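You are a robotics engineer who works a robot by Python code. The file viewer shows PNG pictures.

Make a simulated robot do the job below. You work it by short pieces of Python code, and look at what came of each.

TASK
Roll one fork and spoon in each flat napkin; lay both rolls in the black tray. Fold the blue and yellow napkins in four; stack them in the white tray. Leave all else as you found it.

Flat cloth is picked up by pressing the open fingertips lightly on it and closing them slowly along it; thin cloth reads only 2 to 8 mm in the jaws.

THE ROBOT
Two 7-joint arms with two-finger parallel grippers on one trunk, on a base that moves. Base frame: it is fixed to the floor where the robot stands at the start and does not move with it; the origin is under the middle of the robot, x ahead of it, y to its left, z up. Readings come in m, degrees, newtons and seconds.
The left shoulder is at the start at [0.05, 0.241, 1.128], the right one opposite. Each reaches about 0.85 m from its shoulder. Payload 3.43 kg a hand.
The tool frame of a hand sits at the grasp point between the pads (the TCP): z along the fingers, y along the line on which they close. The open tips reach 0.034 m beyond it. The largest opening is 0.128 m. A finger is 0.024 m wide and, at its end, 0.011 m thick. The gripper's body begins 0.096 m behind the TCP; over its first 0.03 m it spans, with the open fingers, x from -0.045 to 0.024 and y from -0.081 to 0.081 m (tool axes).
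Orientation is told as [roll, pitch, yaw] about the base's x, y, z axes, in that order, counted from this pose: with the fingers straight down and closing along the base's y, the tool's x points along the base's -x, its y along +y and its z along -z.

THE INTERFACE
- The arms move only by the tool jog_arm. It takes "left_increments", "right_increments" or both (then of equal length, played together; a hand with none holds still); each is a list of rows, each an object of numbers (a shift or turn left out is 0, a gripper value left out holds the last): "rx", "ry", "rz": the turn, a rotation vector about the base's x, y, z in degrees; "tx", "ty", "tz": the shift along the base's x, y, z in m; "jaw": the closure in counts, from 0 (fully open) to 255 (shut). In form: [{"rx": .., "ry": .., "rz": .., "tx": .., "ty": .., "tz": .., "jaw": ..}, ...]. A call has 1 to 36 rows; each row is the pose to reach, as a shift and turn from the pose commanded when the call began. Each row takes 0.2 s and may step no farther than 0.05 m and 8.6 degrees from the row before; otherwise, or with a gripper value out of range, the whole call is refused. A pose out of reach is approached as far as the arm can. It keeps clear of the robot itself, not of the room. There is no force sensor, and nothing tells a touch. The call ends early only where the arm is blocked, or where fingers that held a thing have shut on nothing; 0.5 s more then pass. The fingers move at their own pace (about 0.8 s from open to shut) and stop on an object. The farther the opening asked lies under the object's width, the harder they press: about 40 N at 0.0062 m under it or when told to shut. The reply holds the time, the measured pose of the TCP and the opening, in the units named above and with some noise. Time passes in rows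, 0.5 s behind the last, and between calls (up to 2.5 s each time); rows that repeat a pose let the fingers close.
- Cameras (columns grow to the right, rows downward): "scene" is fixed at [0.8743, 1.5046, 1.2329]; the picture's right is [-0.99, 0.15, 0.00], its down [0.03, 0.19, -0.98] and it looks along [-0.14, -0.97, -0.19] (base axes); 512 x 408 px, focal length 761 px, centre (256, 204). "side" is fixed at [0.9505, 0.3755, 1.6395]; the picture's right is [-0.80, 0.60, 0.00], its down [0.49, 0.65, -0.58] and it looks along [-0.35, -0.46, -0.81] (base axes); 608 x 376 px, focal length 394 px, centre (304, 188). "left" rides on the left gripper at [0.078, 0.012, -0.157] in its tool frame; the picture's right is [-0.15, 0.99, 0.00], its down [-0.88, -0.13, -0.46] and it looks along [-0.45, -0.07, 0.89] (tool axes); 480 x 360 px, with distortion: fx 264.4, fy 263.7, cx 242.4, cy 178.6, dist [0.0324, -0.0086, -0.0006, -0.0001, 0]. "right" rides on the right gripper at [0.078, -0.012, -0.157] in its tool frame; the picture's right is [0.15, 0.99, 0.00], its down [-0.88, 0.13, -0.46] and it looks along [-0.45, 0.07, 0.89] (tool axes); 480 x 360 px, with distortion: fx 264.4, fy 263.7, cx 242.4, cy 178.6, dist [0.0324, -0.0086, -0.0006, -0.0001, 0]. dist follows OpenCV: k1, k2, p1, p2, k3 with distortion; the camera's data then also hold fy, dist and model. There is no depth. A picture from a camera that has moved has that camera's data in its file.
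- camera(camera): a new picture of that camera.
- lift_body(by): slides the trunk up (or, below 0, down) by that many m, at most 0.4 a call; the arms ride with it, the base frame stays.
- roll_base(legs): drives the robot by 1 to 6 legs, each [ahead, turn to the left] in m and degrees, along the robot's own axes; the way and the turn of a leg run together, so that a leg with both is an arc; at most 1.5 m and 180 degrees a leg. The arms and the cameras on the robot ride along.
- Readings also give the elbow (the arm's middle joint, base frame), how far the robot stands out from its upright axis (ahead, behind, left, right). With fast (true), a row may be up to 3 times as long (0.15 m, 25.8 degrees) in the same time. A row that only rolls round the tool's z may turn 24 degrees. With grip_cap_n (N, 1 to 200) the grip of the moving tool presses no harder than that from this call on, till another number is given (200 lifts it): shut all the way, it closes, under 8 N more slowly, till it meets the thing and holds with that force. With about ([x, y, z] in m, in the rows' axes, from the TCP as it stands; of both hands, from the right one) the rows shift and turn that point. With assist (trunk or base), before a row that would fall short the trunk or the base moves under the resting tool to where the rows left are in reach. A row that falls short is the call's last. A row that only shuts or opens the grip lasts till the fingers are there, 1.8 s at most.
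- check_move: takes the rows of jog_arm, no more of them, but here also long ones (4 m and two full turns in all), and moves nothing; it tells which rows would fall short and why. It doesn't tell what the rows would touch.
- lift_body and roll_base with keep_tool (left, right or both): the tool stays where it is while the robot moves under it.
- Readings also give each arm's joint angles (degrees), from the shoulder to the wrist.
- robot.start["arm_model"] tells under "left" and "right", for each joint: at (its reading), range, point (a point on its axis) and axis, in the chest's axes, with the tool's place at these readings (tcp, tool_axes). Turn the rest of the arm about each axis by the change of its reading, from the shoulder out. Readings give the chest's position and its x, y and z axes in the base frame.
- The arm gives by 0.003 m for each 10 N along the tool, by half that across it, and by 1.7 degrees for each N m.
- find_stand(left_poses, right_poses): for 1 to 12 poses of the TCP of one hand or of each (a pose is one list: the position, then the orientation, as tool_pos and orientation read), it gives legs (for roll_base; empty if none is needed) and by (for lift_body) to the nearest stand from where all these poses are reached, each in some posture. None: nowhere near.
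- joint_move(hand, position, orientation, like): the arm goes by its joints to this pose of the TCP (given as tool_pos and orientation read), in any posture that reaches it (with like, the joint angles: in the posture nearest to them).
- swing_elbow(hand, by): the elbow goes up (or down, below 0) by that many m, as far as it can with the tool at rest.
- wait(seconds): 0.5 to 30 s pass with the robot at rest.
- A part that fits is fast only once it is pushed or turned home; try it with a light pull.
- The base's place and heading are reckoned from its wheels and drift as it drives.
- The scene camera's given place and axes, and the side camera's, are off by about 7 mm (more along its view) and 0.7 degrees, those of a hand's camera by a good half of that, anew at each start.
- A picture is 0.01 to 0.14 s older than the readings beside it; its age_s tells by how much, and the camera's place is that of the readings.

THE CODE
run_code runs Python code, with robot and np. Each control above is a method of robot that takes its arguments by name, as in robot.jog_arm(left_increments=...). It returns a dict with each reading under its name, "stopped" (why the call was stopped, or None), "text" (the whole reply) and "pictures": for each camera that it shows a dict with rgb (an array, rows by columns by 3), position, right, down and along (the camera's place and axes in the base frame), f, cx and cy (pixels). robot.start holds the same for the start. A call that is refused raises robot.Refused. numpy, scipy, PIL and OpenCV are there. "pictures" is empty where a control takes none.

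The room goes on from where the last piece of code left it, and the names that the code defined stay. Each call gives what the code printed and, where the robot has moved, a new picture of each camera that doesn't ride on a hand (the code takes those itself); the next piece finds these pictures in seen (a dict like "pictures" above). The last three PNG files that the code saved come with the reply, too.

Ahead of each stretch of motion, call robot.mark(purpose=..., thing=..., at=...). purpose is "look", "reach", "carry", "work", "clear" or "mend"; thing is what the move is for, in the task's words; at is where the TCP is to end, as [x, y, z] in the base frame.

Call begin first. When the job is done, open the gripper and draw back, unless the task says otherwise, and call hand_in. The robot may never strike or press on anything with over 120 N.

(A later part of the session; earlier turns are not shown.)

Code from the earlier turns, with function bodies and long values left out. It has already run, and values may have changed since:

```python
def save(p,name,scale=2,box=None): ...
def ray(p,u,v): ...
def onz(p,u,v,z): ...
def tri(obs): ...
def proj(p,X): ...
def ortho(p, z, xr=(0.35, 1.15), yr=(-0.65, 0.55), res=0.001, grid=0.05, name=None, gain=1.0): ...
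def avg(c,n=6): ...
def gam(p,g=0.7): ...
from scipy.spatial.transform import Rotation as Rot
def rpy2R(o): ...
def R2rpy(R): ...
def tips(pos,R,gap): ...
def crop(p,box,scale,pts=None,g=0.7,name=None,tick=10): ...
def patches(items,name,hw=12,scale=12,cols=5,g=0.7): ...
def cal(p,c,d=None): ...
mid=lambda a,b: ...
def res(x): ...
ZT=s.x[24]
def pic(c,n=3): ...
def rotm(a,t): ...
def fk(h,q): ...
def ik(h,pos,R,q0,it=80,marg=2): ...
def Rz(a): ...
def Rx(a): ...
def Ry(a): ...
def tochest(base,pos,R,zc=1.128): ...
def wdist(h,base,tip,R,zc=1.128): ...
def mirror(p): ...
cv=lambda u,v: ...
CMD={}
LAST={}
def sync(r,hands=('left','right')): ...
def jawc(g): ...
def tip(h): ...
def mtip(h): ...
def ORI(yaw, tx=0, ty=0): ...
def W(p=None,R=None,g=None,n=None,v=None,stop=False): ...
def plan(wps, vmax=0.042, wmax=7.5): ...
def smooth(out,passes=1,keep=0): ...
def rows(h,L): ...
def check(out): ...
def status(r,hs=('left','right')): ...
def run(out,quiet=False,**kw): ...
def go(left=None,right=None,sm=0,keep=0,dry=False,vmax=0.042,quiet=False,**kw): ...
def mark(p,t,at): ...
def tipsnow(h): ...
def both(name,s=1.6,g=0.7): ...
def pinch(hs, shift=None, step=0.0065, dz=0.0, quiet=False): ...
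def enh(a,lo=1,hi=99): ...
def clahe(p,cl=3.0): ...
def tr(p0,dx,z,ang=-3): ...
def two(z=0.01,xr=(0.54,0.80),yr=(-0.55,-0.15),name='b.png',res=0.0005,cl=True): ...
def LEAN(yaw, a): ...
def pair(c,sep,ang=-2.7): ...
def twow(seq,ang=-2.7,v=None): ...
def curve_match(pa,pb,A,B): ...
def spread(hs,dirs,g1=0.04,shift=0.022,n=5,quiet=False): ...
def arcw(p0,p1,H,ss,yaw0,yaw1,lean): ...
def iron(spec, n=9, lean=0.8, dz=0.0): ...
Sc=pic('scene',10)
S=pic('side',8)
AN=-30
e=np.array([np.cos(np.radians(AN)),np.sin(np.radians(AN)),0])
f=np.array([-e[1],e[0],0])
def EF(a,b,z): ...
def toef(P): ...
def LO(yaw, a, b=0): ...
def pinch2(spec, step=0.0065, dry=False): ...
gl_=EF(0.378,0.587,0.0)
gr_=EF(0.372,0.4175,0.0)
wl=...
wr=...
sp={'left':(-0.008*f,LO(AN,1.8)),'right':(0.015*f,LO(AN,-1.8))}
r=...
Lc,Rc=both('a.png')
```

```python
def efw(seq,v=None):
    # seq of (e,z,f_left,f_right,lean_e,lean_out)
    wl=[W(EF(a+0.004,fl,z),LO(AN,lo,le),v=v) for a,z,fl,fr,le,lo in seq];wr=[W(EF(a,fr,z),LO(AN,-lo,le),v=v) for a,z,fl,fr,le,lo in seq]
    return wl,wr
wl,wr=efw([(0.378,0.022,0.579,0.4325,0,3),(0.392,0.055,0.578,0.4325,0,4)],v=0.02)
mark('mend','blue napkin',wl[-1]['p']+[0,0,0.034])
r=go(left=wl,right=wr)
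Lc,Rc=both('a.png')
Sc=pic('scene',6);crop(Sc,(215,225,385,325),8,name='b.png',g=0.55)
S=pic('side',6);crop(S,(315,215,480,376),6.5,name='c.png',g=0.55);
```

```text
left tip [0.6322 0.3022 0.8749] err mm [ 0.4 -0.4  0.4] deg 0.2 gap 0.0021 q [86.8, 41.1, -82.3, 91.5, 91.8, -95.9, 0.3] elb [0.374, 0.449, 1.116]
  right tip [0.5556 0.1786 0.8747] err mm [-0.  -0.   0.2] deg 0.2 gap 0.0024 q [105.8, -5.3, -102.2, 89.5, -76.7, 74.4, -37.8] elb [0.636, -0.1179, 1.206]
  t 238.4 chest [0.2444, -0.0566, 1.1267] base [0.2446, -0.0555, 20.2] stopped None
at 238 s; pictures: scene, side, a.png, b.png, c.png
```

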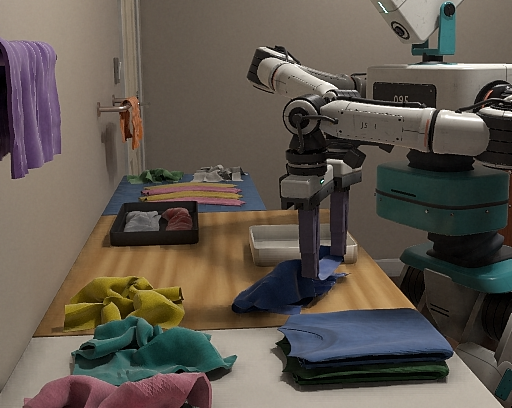

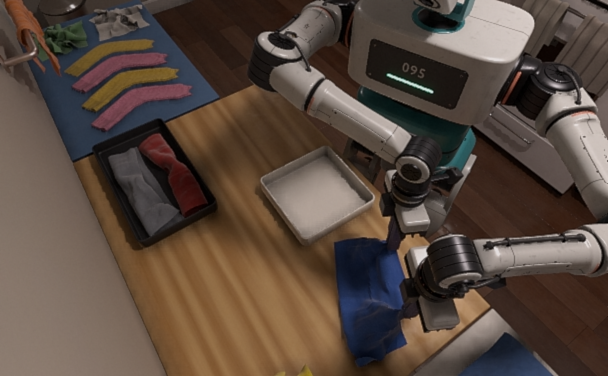

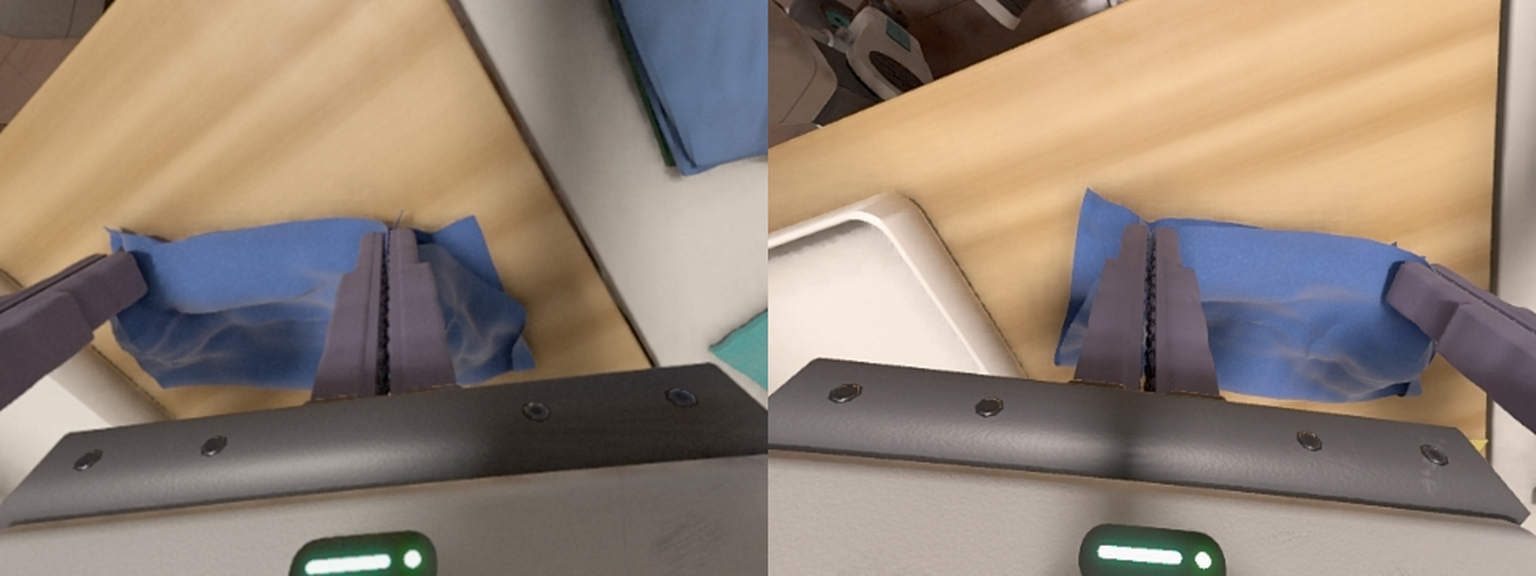

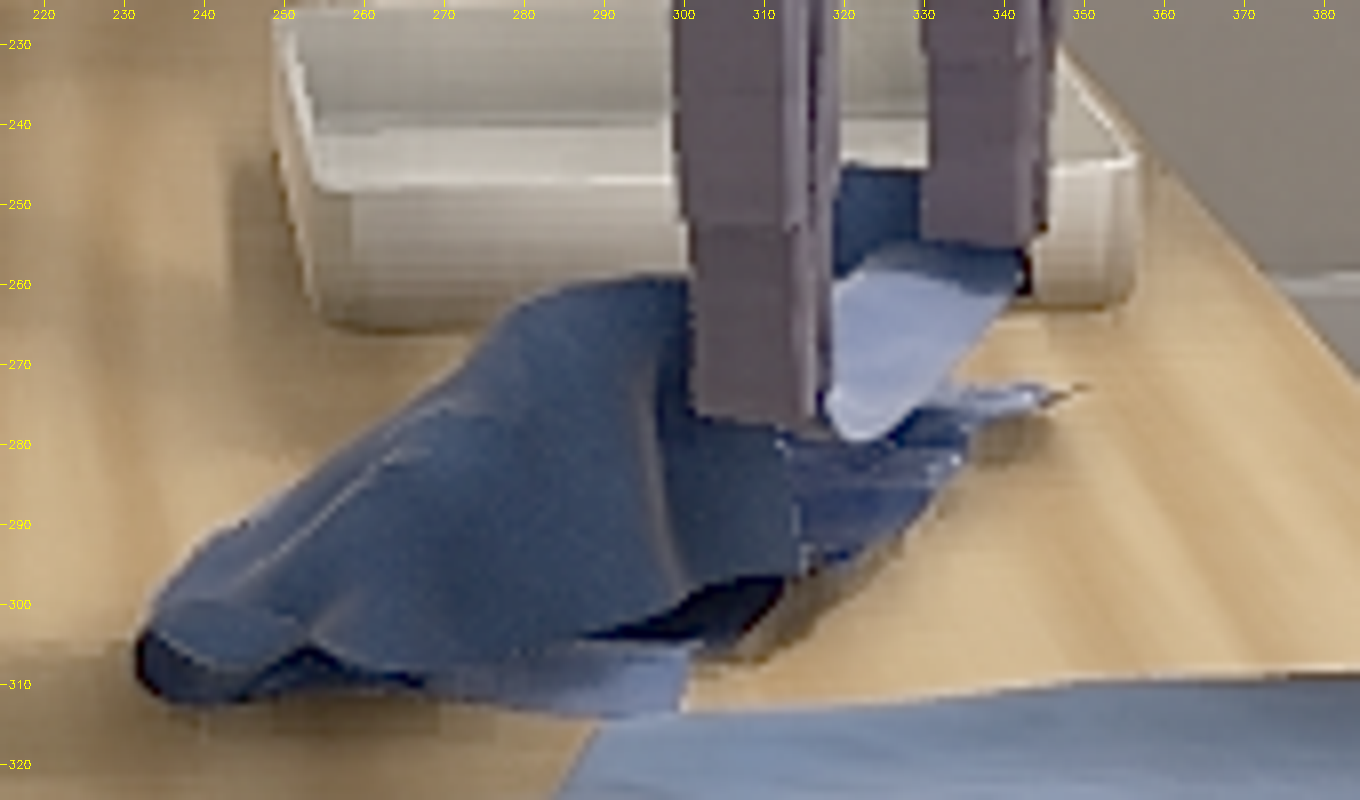

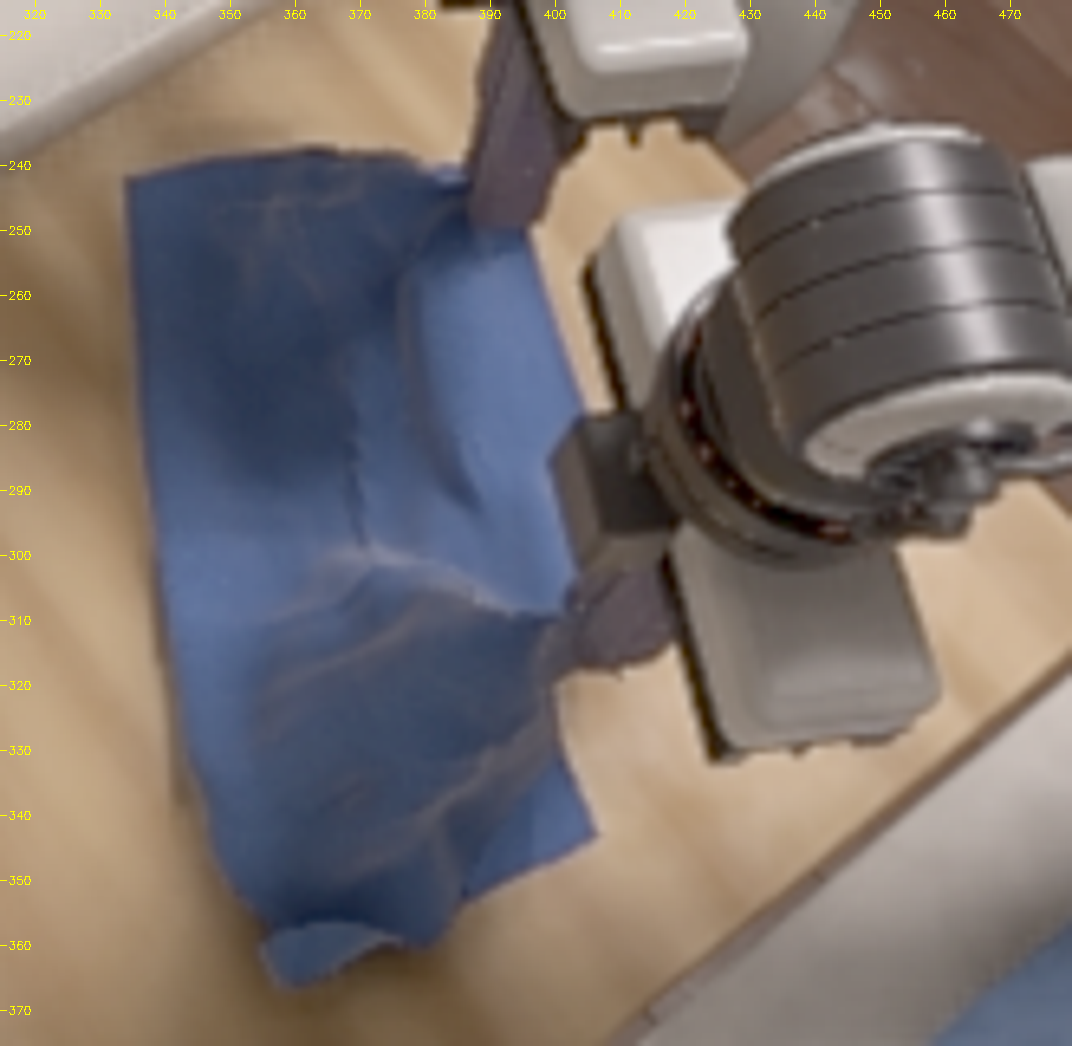

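```python
wl,wr=efw([(0.425,0.098,0.578,0.4315,3,5),(0.47,0.128,0.578,0.431,6,5),(0.515,0.143,0.578,0.431,9,5),(0.55,0.14,0.578,0.431,10,5)],v=0.025)
r=go(left=wl,right=wr,dry=True);assert 'every row' in r['text'],r['text']
mark('mend','blue napkin',wl[-1]['p']+[0,0,0.034])
r=go(left=wl,right=wr,sm=1)
Lc,Rc=both('a.png')
Sc=pic('scene',6);crop(Sc,(195,195,385,325),7,name='b.png',g=0.55)
two(0.001,xr=(0.48,0.82),yr=(0.04,0.42),name='c.png',res=0.0005)
```

```text
check (10 rows): left hand would fall short: row 10 (row 10: joint 4 at its end (1 is at the shoulder); short by 0.011 m and 0.0 degrees; no clear posture reaches the last pose from here; it does with the base 0.1 m ahead and 0.0 to the left; it does with the tool turned by [4.0, -14.0, -1.0] degrees about the base axes; with assist the robot looks for a place from which the rows are in reach)
Traceback (most recent call last):
  File "code89", line 2, in <module>
    r=go(left=wl,right=wr,dry=True);assert 'every row' in r['text'],r['text']
                                           ^^^^^^^^^^^^^^^^^^^^^^^^
AssertionError: left hand would fall short: row 10 (row 10: joint 4 at its end (1 is at the shoulder); short by 0.011 m and 0.0 degrees; no clear posture reaches the last pose from here; it does with the base 0.1 m ahead and 0.0 to the left; it does with the tool turned by [4.0, -14.0, -1.0] degrees about the base axes; with assist the robot looks for a place from which the rows are in reach)
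at 238 s; pictures: scene, side
```

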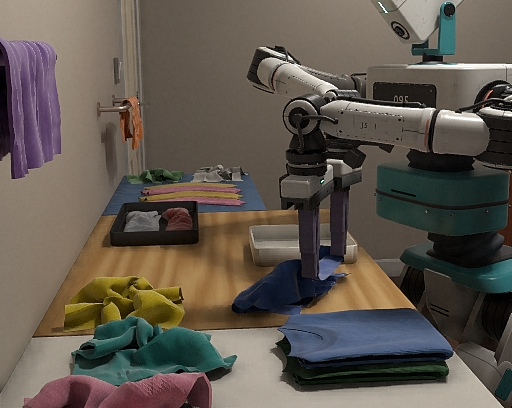

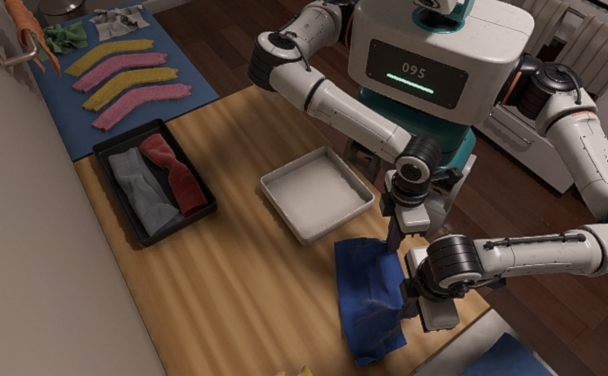

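```python
wl,wr=efw([(0.425,0.098,0.578,0.4315,0,5),(0.47,0.128,0.578,0.431,0,5),(0.515,0.143,0.578,0.431,0,5),(0.55,0.14,0.578,0.431,0,5)],v=0.025)
r=go(left=wl,right=wr,dry=True);assert 'every row' in r['text'],r['text']
mark('mend','blue napkin',wl[-1]['p']+[0,0,0.034])
r=go(left=wl,right=wr,sm=1)
Lc,Rc=both('a.png')
Sc=pic('scene',6);crop(Sc,(195,195,385,325),7,name='b.png',g=0.55)
two(0.001,xr=(0.48,0.82),yr=(0.04,0.42),name='c.png',res=0.0005)
```

```text
check (10 rows): every row is in reach
  left tip [0.7684 0.2237 0.9592] err mm [-0.5 -0.  -0.2] deg 0.3 gap 0.0021 q [96.7, 6.1, -80.1, 42.3, 91.3, -103.2, -12.7] elb [0.492, 0.306, 1.167]
  right tip [0.6922 0.0985 0.9593] err mm [ 0.4  0.2 -0.1] deg 0.2 gap 0.0024 q [110.6, 14.7, -98.8, 86.8, -72.4, 83.5, -59.3] elb [0.664, -0.223, 1.232]
  t 240.9 chest [0.2443, -0.0566, 1.1274] base [0.2446, -0.0555, 20.2] stopped None
at 241 s; pictures: scene, side, a.png, b.png, c.png
```

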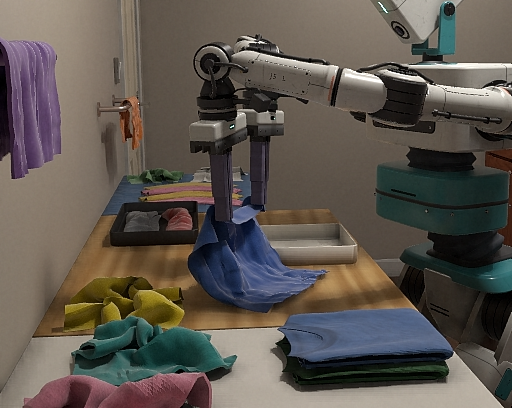

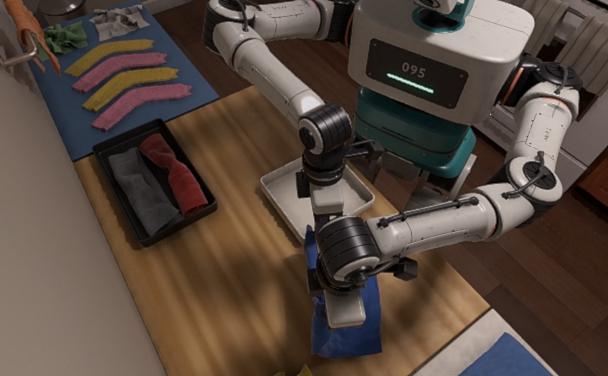

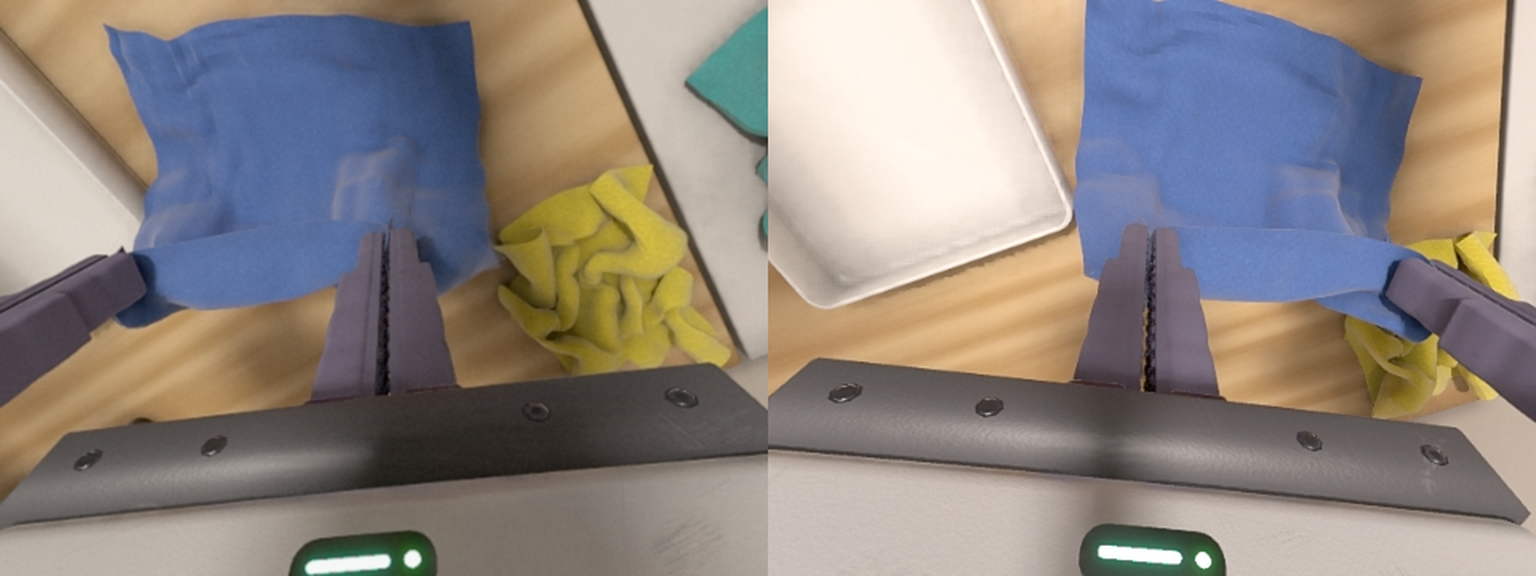

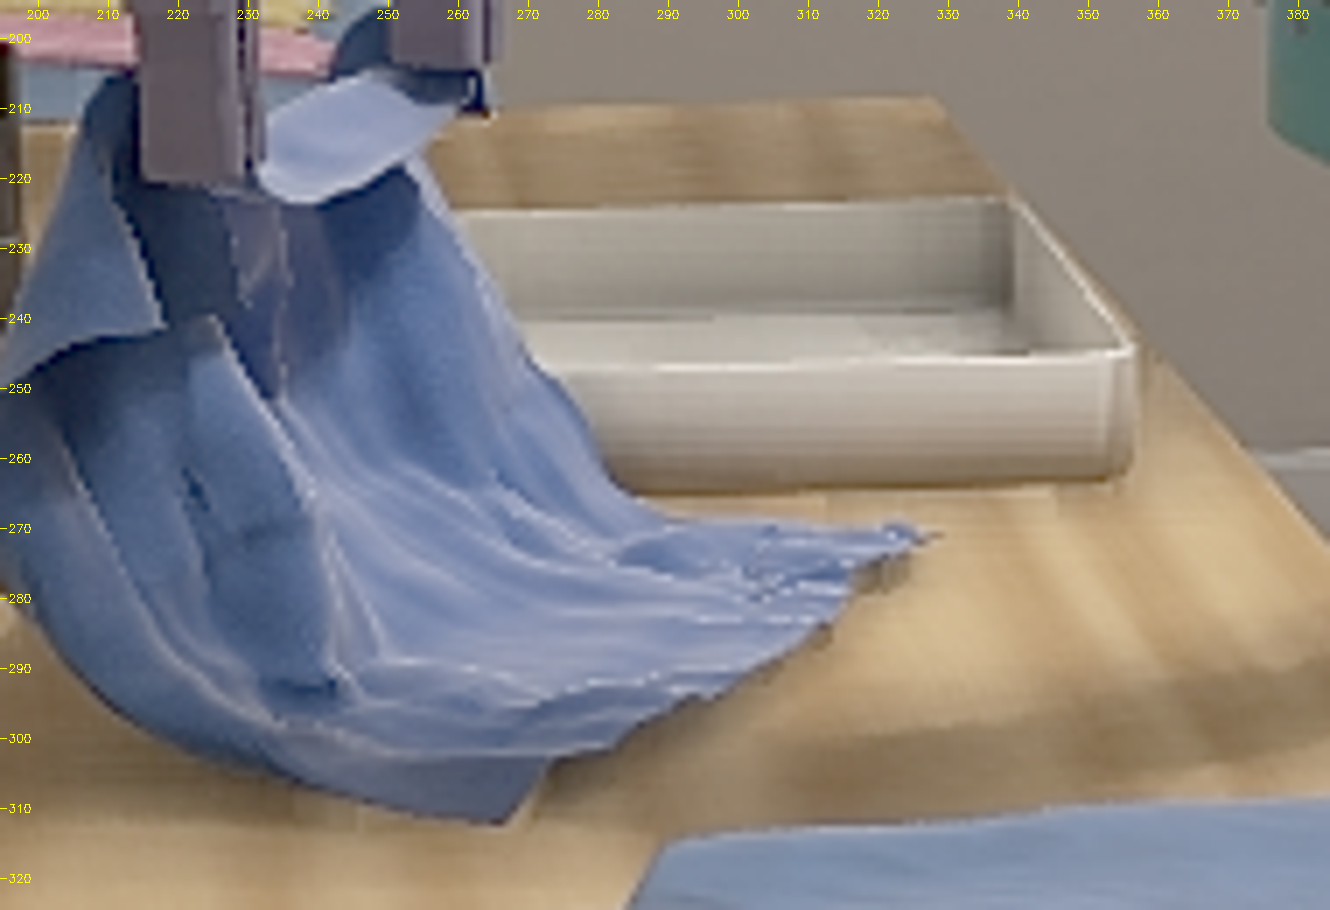

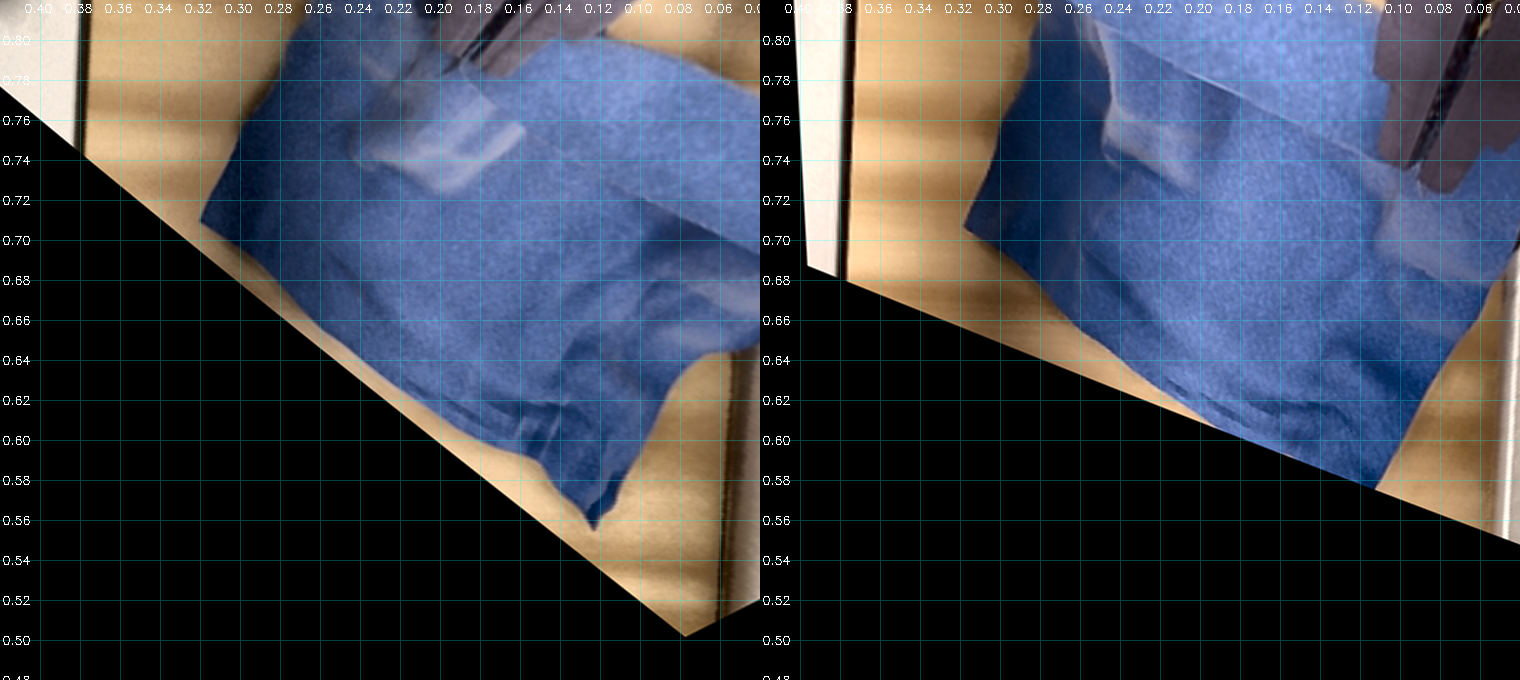

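```python
Sc=pic('scene',6)
print('BR',tri([(Lc,66,15.5),(Sc,328.5,271)]));print('BL',tri([(Lc,293.5,13.5),(Rc,408.5,48.5),(Sc,266.5,312.3)]))
def efw2(seq,de=0.012,v=None):
    wl=[W(EF(a+de,fl,z),LO(AN,lo,le),v=v) for a,z,fl,fr,le,lo in seq];wr=[W(EF(a,fr,z),LO(AN,-lo,le),v=v) for a,z,fl,fr,le,lo in seq]
    return wl,wr
wl,wr=efw2([(0.522,0.122,0.577,0.430,0,5),(0.495,0.095,0.576,0.429,0,5),(0.475,0.062,0.575,0.428,0,4)],v=0.02)
r=go(left=wl,right=wr,dry=True);assert 'every row' in r['text'],r['text']
mark('work','blue napkin',wl[-1]['p']+[0,0,0.034])
r=go(left=wl,right=wr,sm=1)
Lc,Rc=both('a.png')
Sc=pic('scene',6);crop(Sc,(175,215,365,325),7,name='b.png',g=0.55)
two(0.001,xr=(0.50,0.86),yr=(0.02,0.40),name='c.png',res=0.0005)
```

```text
BR (array([0.5611, 0.128 , 0.828 ]), [0.0005, 0.0005])
BL (array([0.7092, 0.3202, 0.8185]), [0.0014, 0.002, 0.001])
check (6 rows): every row is in reach
  left tip [0.7086 0.2544 0.8817] err mm [-0.5 -0.   0.2] deg 0.3 gap 0.0021 q [88.6, 23.9, -82.9, 71.3, 90.9, -96.2, -2.5] elb [0.444, 0.388, 1.122]
  right tip [0.6246 0.1335 0.8814] err mm [-0.9  0.3 -0.1] deg 0.2 gap 0.0024 q [105.7, 6.2, -103.3, 92.1, -77.5, 75.4, -46.4] elb [0.661, -0.175, 1.206]
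  t 242.9 chest [0.2442, -0.0567, 1.1269] base [0.2446, -0.0555, 20.2] stopped None
at 243 s; pictures: scene, side, a.png, b.png, c.png
```

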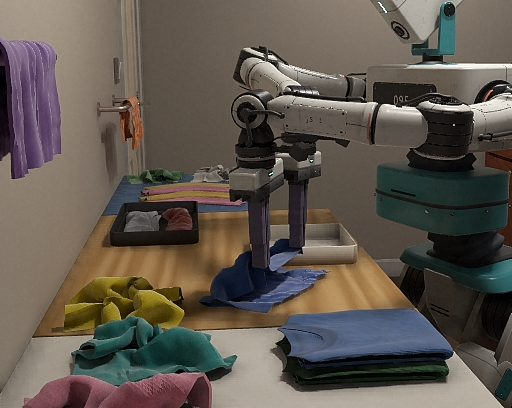

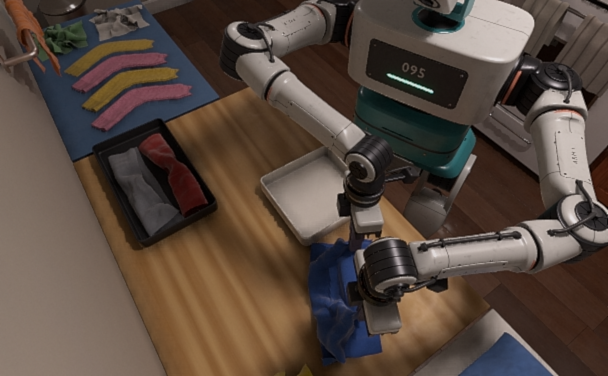

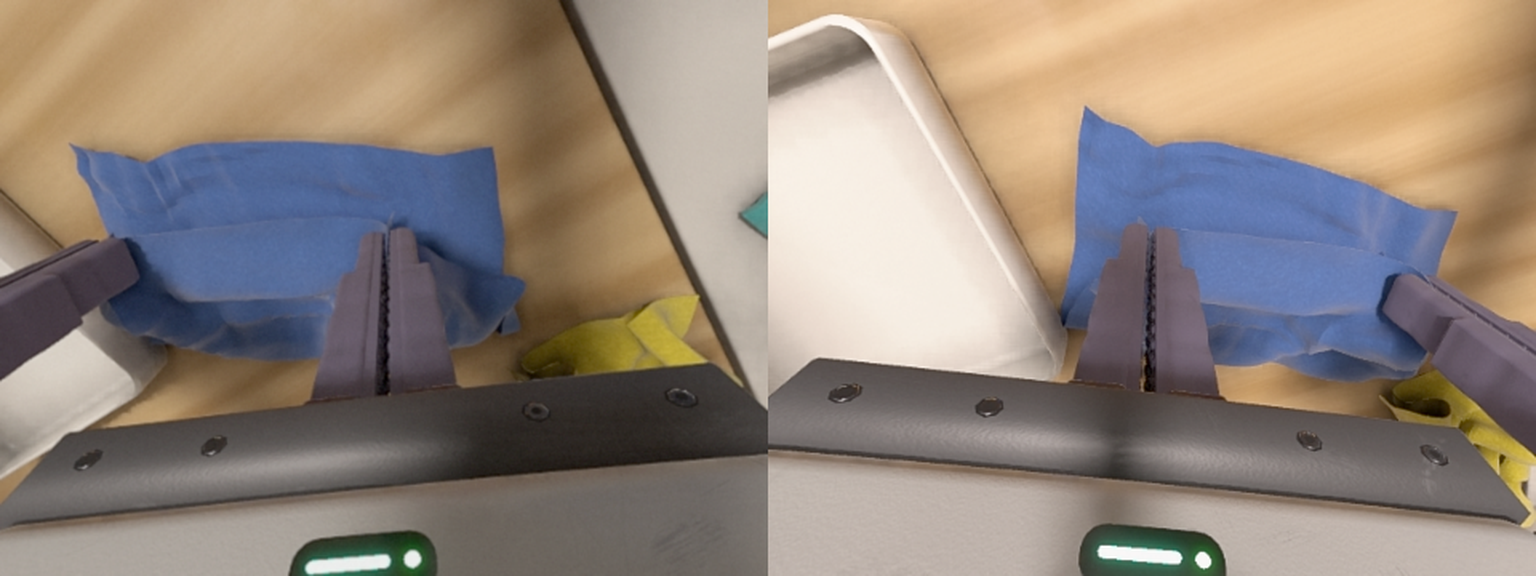

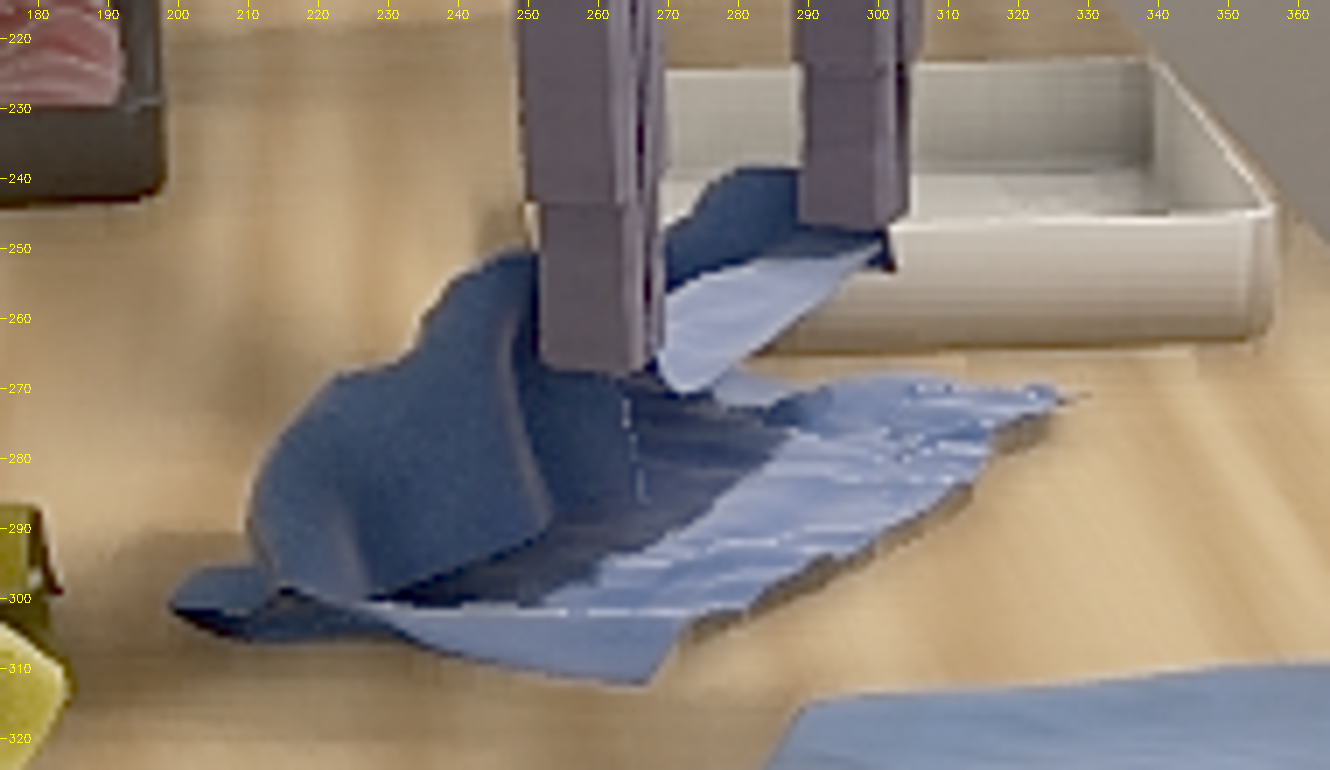

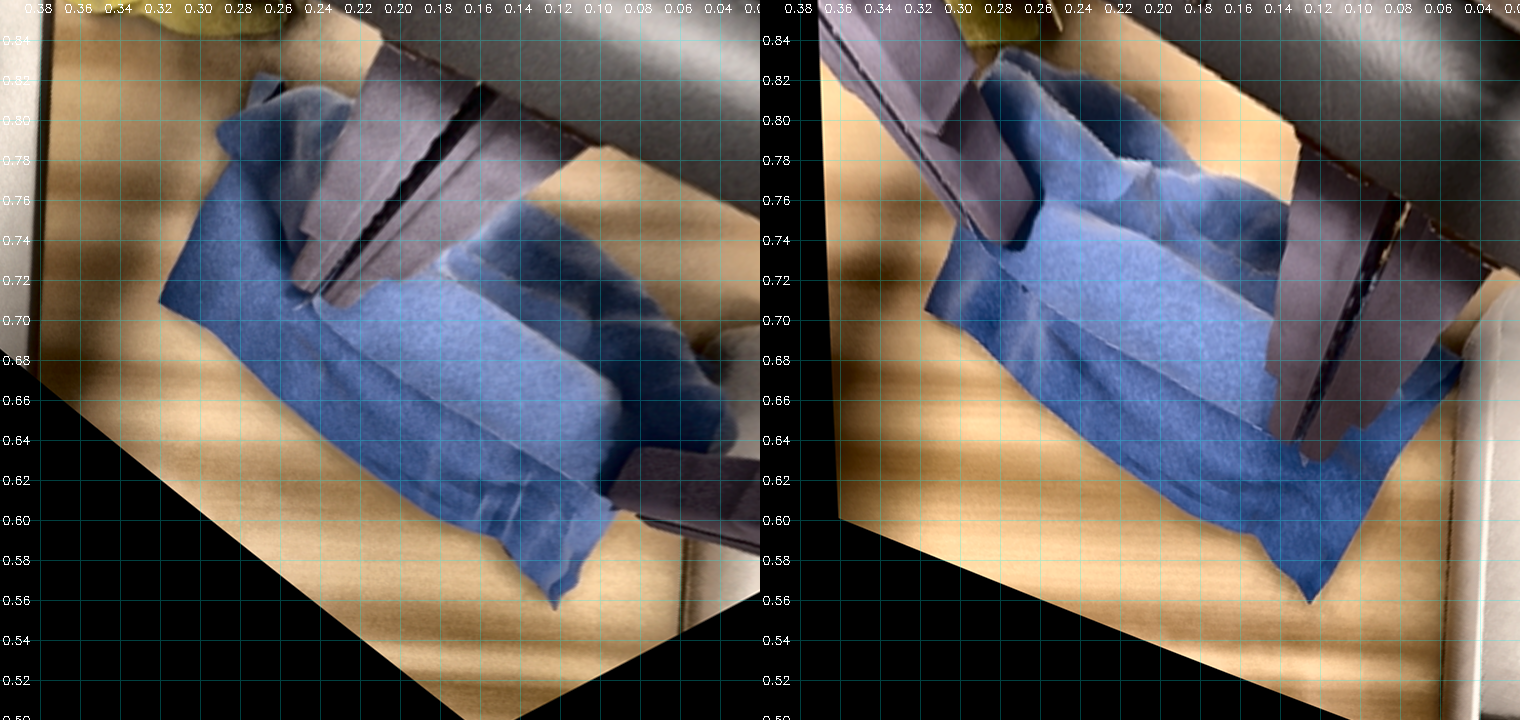

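```python
wl,wr=efw2([(0.463,0.048,0.592,0.445,0,4),(0.453,0.036,0.603,0.455,0,4),(0.446,0.027,0.590,0.442,0,4),(0.441,0.018,0.575,0.428,0,3.5),(0.439,0.012,0.567,0.420,0,3),(0.438,0.005,0.573,0.426,0,2)],de=0.017,v=0.016)
r=go(left=wl,right=wr,dry=True);assert 'every row' in r['text'],r['text']
mark('work','blue napkin',wl[-1]['p']+[0,0,0.034])
r=go(left=wl,right=wr)
Lc,Rc=both('a.png')
Sc=pic('scene',6);crop(Sc,(175,215,365,325),7,name='b.png',g=0.55)
two(0.002,xr=(0.50,0.86),yr=(0.02,0.40),name='c.png',res=0.0005)
```

```text
check (10 rows): every row is in reach
  left tip [0.6806 0.2674 0.828 ] err mm [-0.1 -1.3  3.6] deg 0.3 gap 0.0021 q [83.9, 30.7, -86.0, 82.2, 86.8, -89.8, 1.2] elb [0.417, 0.415, 1.098]
  right tip [0.5915 0.1494 0.8242] err mm [-0.8 -0.6 -0.2] deg 0.1 gap 0.0024 q [100.1, -0.3, -106.7, 89.9, -81.0, 72.1, -42.3] elb [0.655, -0.14, 1.175]
  t 245.8 chest [0.2438, -0.0572, 1.1264] base [0.2446, -0.0555, 20.2] stopped None
at 246 s; pictures: scene, side, a.png, b.png, c.png
```

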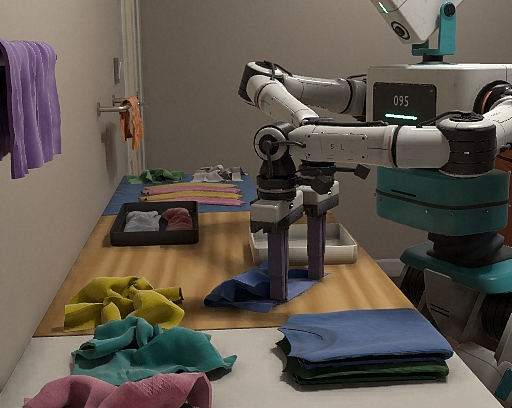

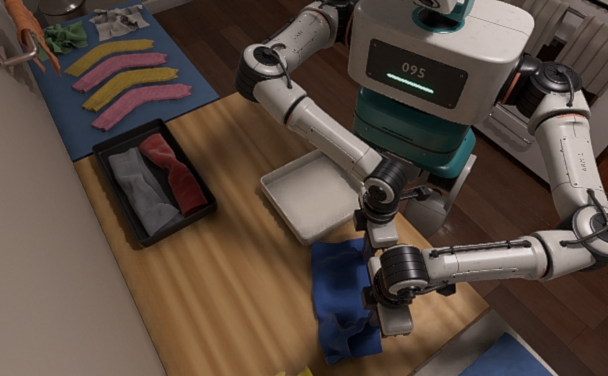

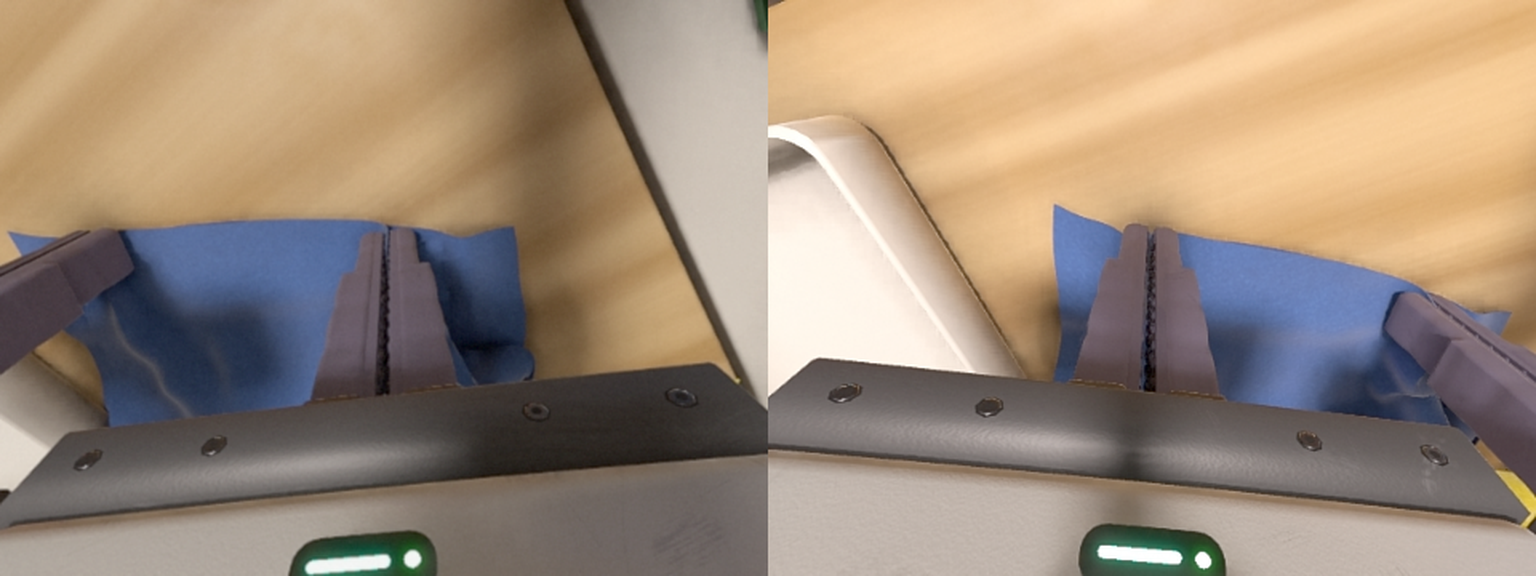

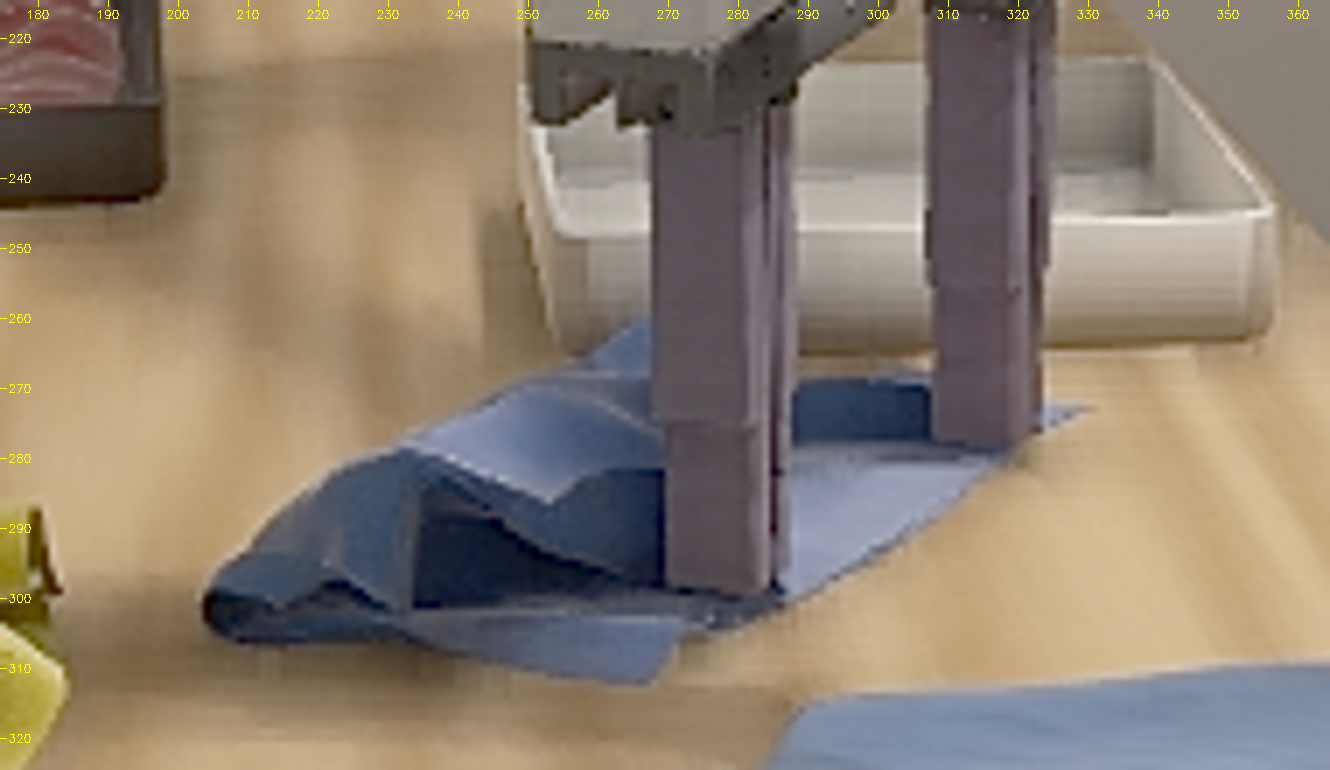

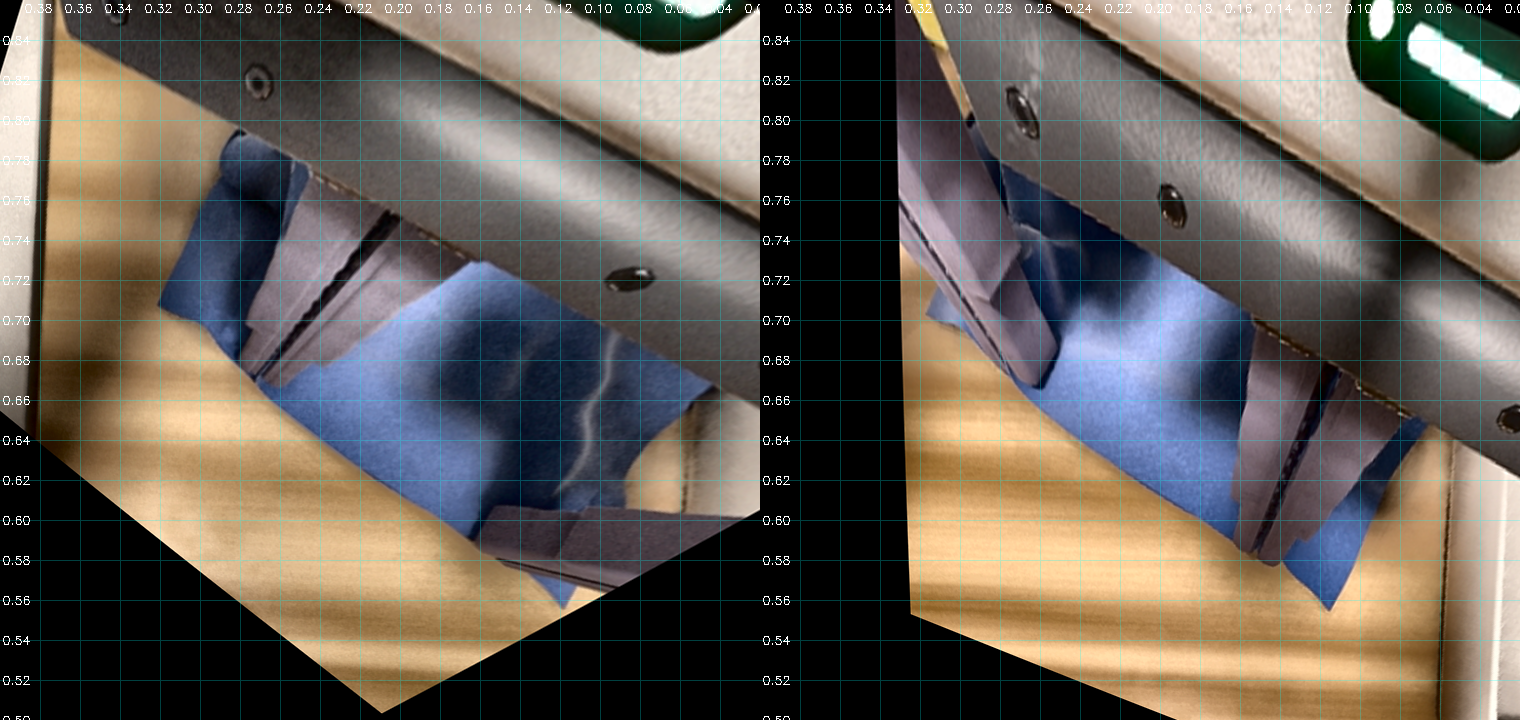

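```python
def slide(spec,n=7):
    # spec {hand:(g1,dir,z_end,R_end)}: open with one finger at rest; g1=None holds the grip
    out={}
    for h,(g1,d,z1,Re) in spec.items():
        t0=tip(h);Ra=CMD[h]['R'];rv=np.zeros(3) if Re is None else Rot.from_matrix(Re@Ra.T).as_rotvec();g0=LAST[h+'_finger_gap'];out[h]=[]
        gl=[None]*(n+1) if g1 is None else list(np.linspace(g0,g1,n+1)[1:])+[g1];fr=[0]+list(np.linspace(0,1,n+1)[1:])
        for i,(g,s) in enumerate(zip(gl,fr)):
            sz=min(1,(i+1)/2) if (g1 is None or g0<0.005 and z1<0) else s
            R=Rot.from_rotvec(rv*min(1,(i+1)/2)).as_matrix()@Ra
            p=t0+(0 if g1 is None else np.array(d)*(g1-g0)/2*s);p[2]=t0[2]+(abs(z1)-t0[2])*sz
            out[h].append((p-R[:,2]*0.034,R,CMD[h]['jaw'] if g is None else jawc(g)))
    return run(out)
dl=np.array([np.cos(np.radians(56)),np.sin(np.radians(56)),0])
mark('work','blue napkin',tip('left')+dl*0.03+[0,0,0.031])
r=slide({'left':(0.062,dl,0.8217,LO(AN-3,0.3)),'right':(None,None,0.8215,LO(AN,-1))},n=8)
Lc,Rc=both('a.png')
Sc=pic('scene',6);crop(Sc,(175,215,365,325),7,name='b.png',g=0.55);
```

```text
left tip [0.6974 0.293  0.822 ] err mm [ 0.  -0.5  0.3] deg 0.1 gap 0.0621 q [83.8, 29.8, -86.4, 76.8, 84.9, -89.2, -6.3] elb [0.421, 0.411, 1.097]
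  right tip [0.5928 0.1503 0.8219] err mm [0.5 0.3 0.4] deg 0.2 gap 0.0024 q [99.6, -1.0, -106.7, 88.2, -80.2, 72.9, -43.5] elb [0.654, -0.137, 1.172]
  t 247.9 chest [0.2442, -0.0568, 1.1264] base [0.2446, -0.0555, 20.2] stopped None
at 248 s; pictures: scene, side, a.png, b.png
```

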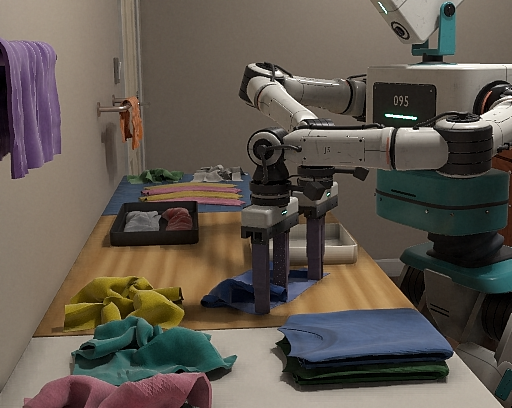

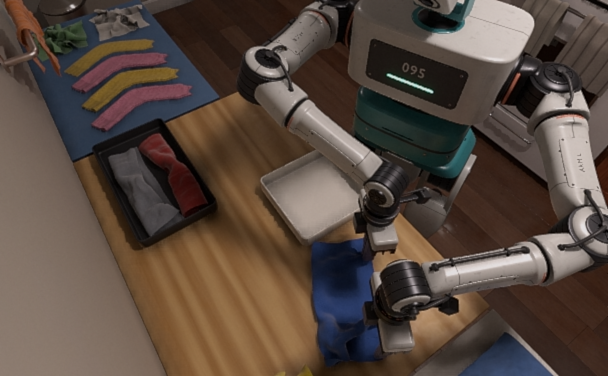

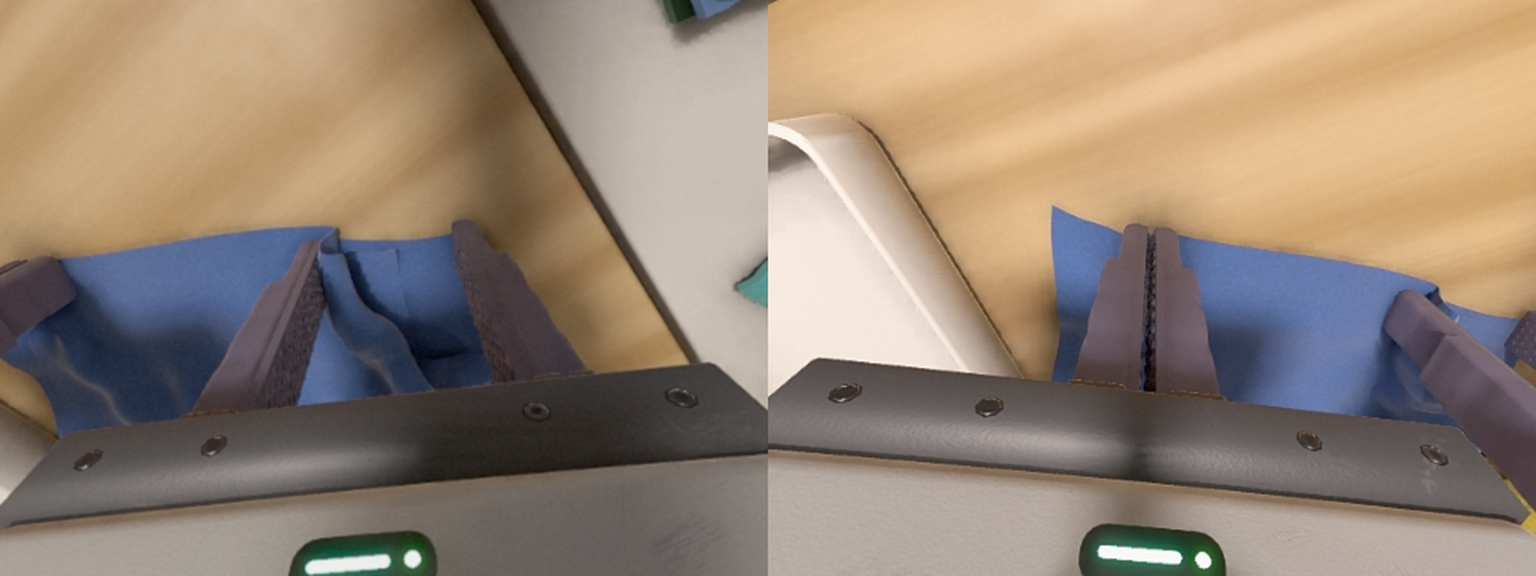

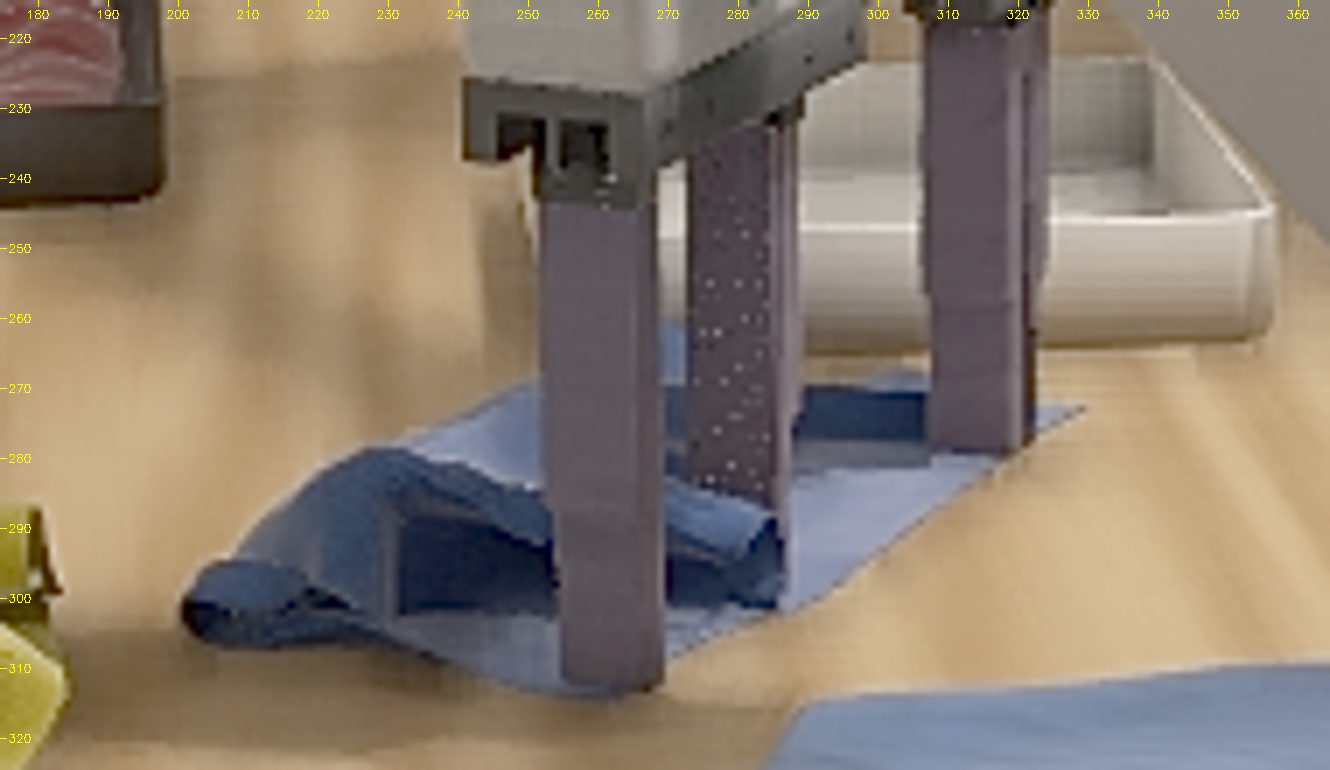

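```python
t0=tip('left').copy();Rl=LO(AN-3,-0.6);out={'left':[]}
# inner face advances 0.064, outer face 0.026
for s in list(np.linspace(0,1,9)[1:])+[1]:
    din=0.064*s;dout=0.026*min(1,s*1.8);g=0.062+dout-din
    out['left'].append([din,dout,g])
L=out['left'];rowsL=[]
for i,(din,dout,g) in enumerate(L):
    a,b,_=L[i-1] if i else (0,0,0)
    p=t0+dl*(a+b)/2;p[2]=0.8222
    rowsL.append((p-Rl[:,2]*0.034,Rl,jawc(g)))
mark('work','blue napkin',rowsL[-1][0])
r=run({'left':rowsL})
Lc,Rc=both('a.png')
Sc=pic('scene',6);crop(Sc,(175,215,365,325),7,name='b.png',g=0.55);
```

```text
left tip [0.7224 0.3315 0.8222] err mm [0.  0.5 0. ] deg 0.2 gap 0.0243 q [84.1, 27.4, -86.0, 65.7, 84.1, -89.1, -15.2] elb [0.43, 0.402, 1.099]
  t 250.2 chest [0.2442, -0.0568, 1.1263] base [0.2446, -0.0555, 20.2] stopped None
at 250 s; pictures: scene, side, a.png, b.png
```

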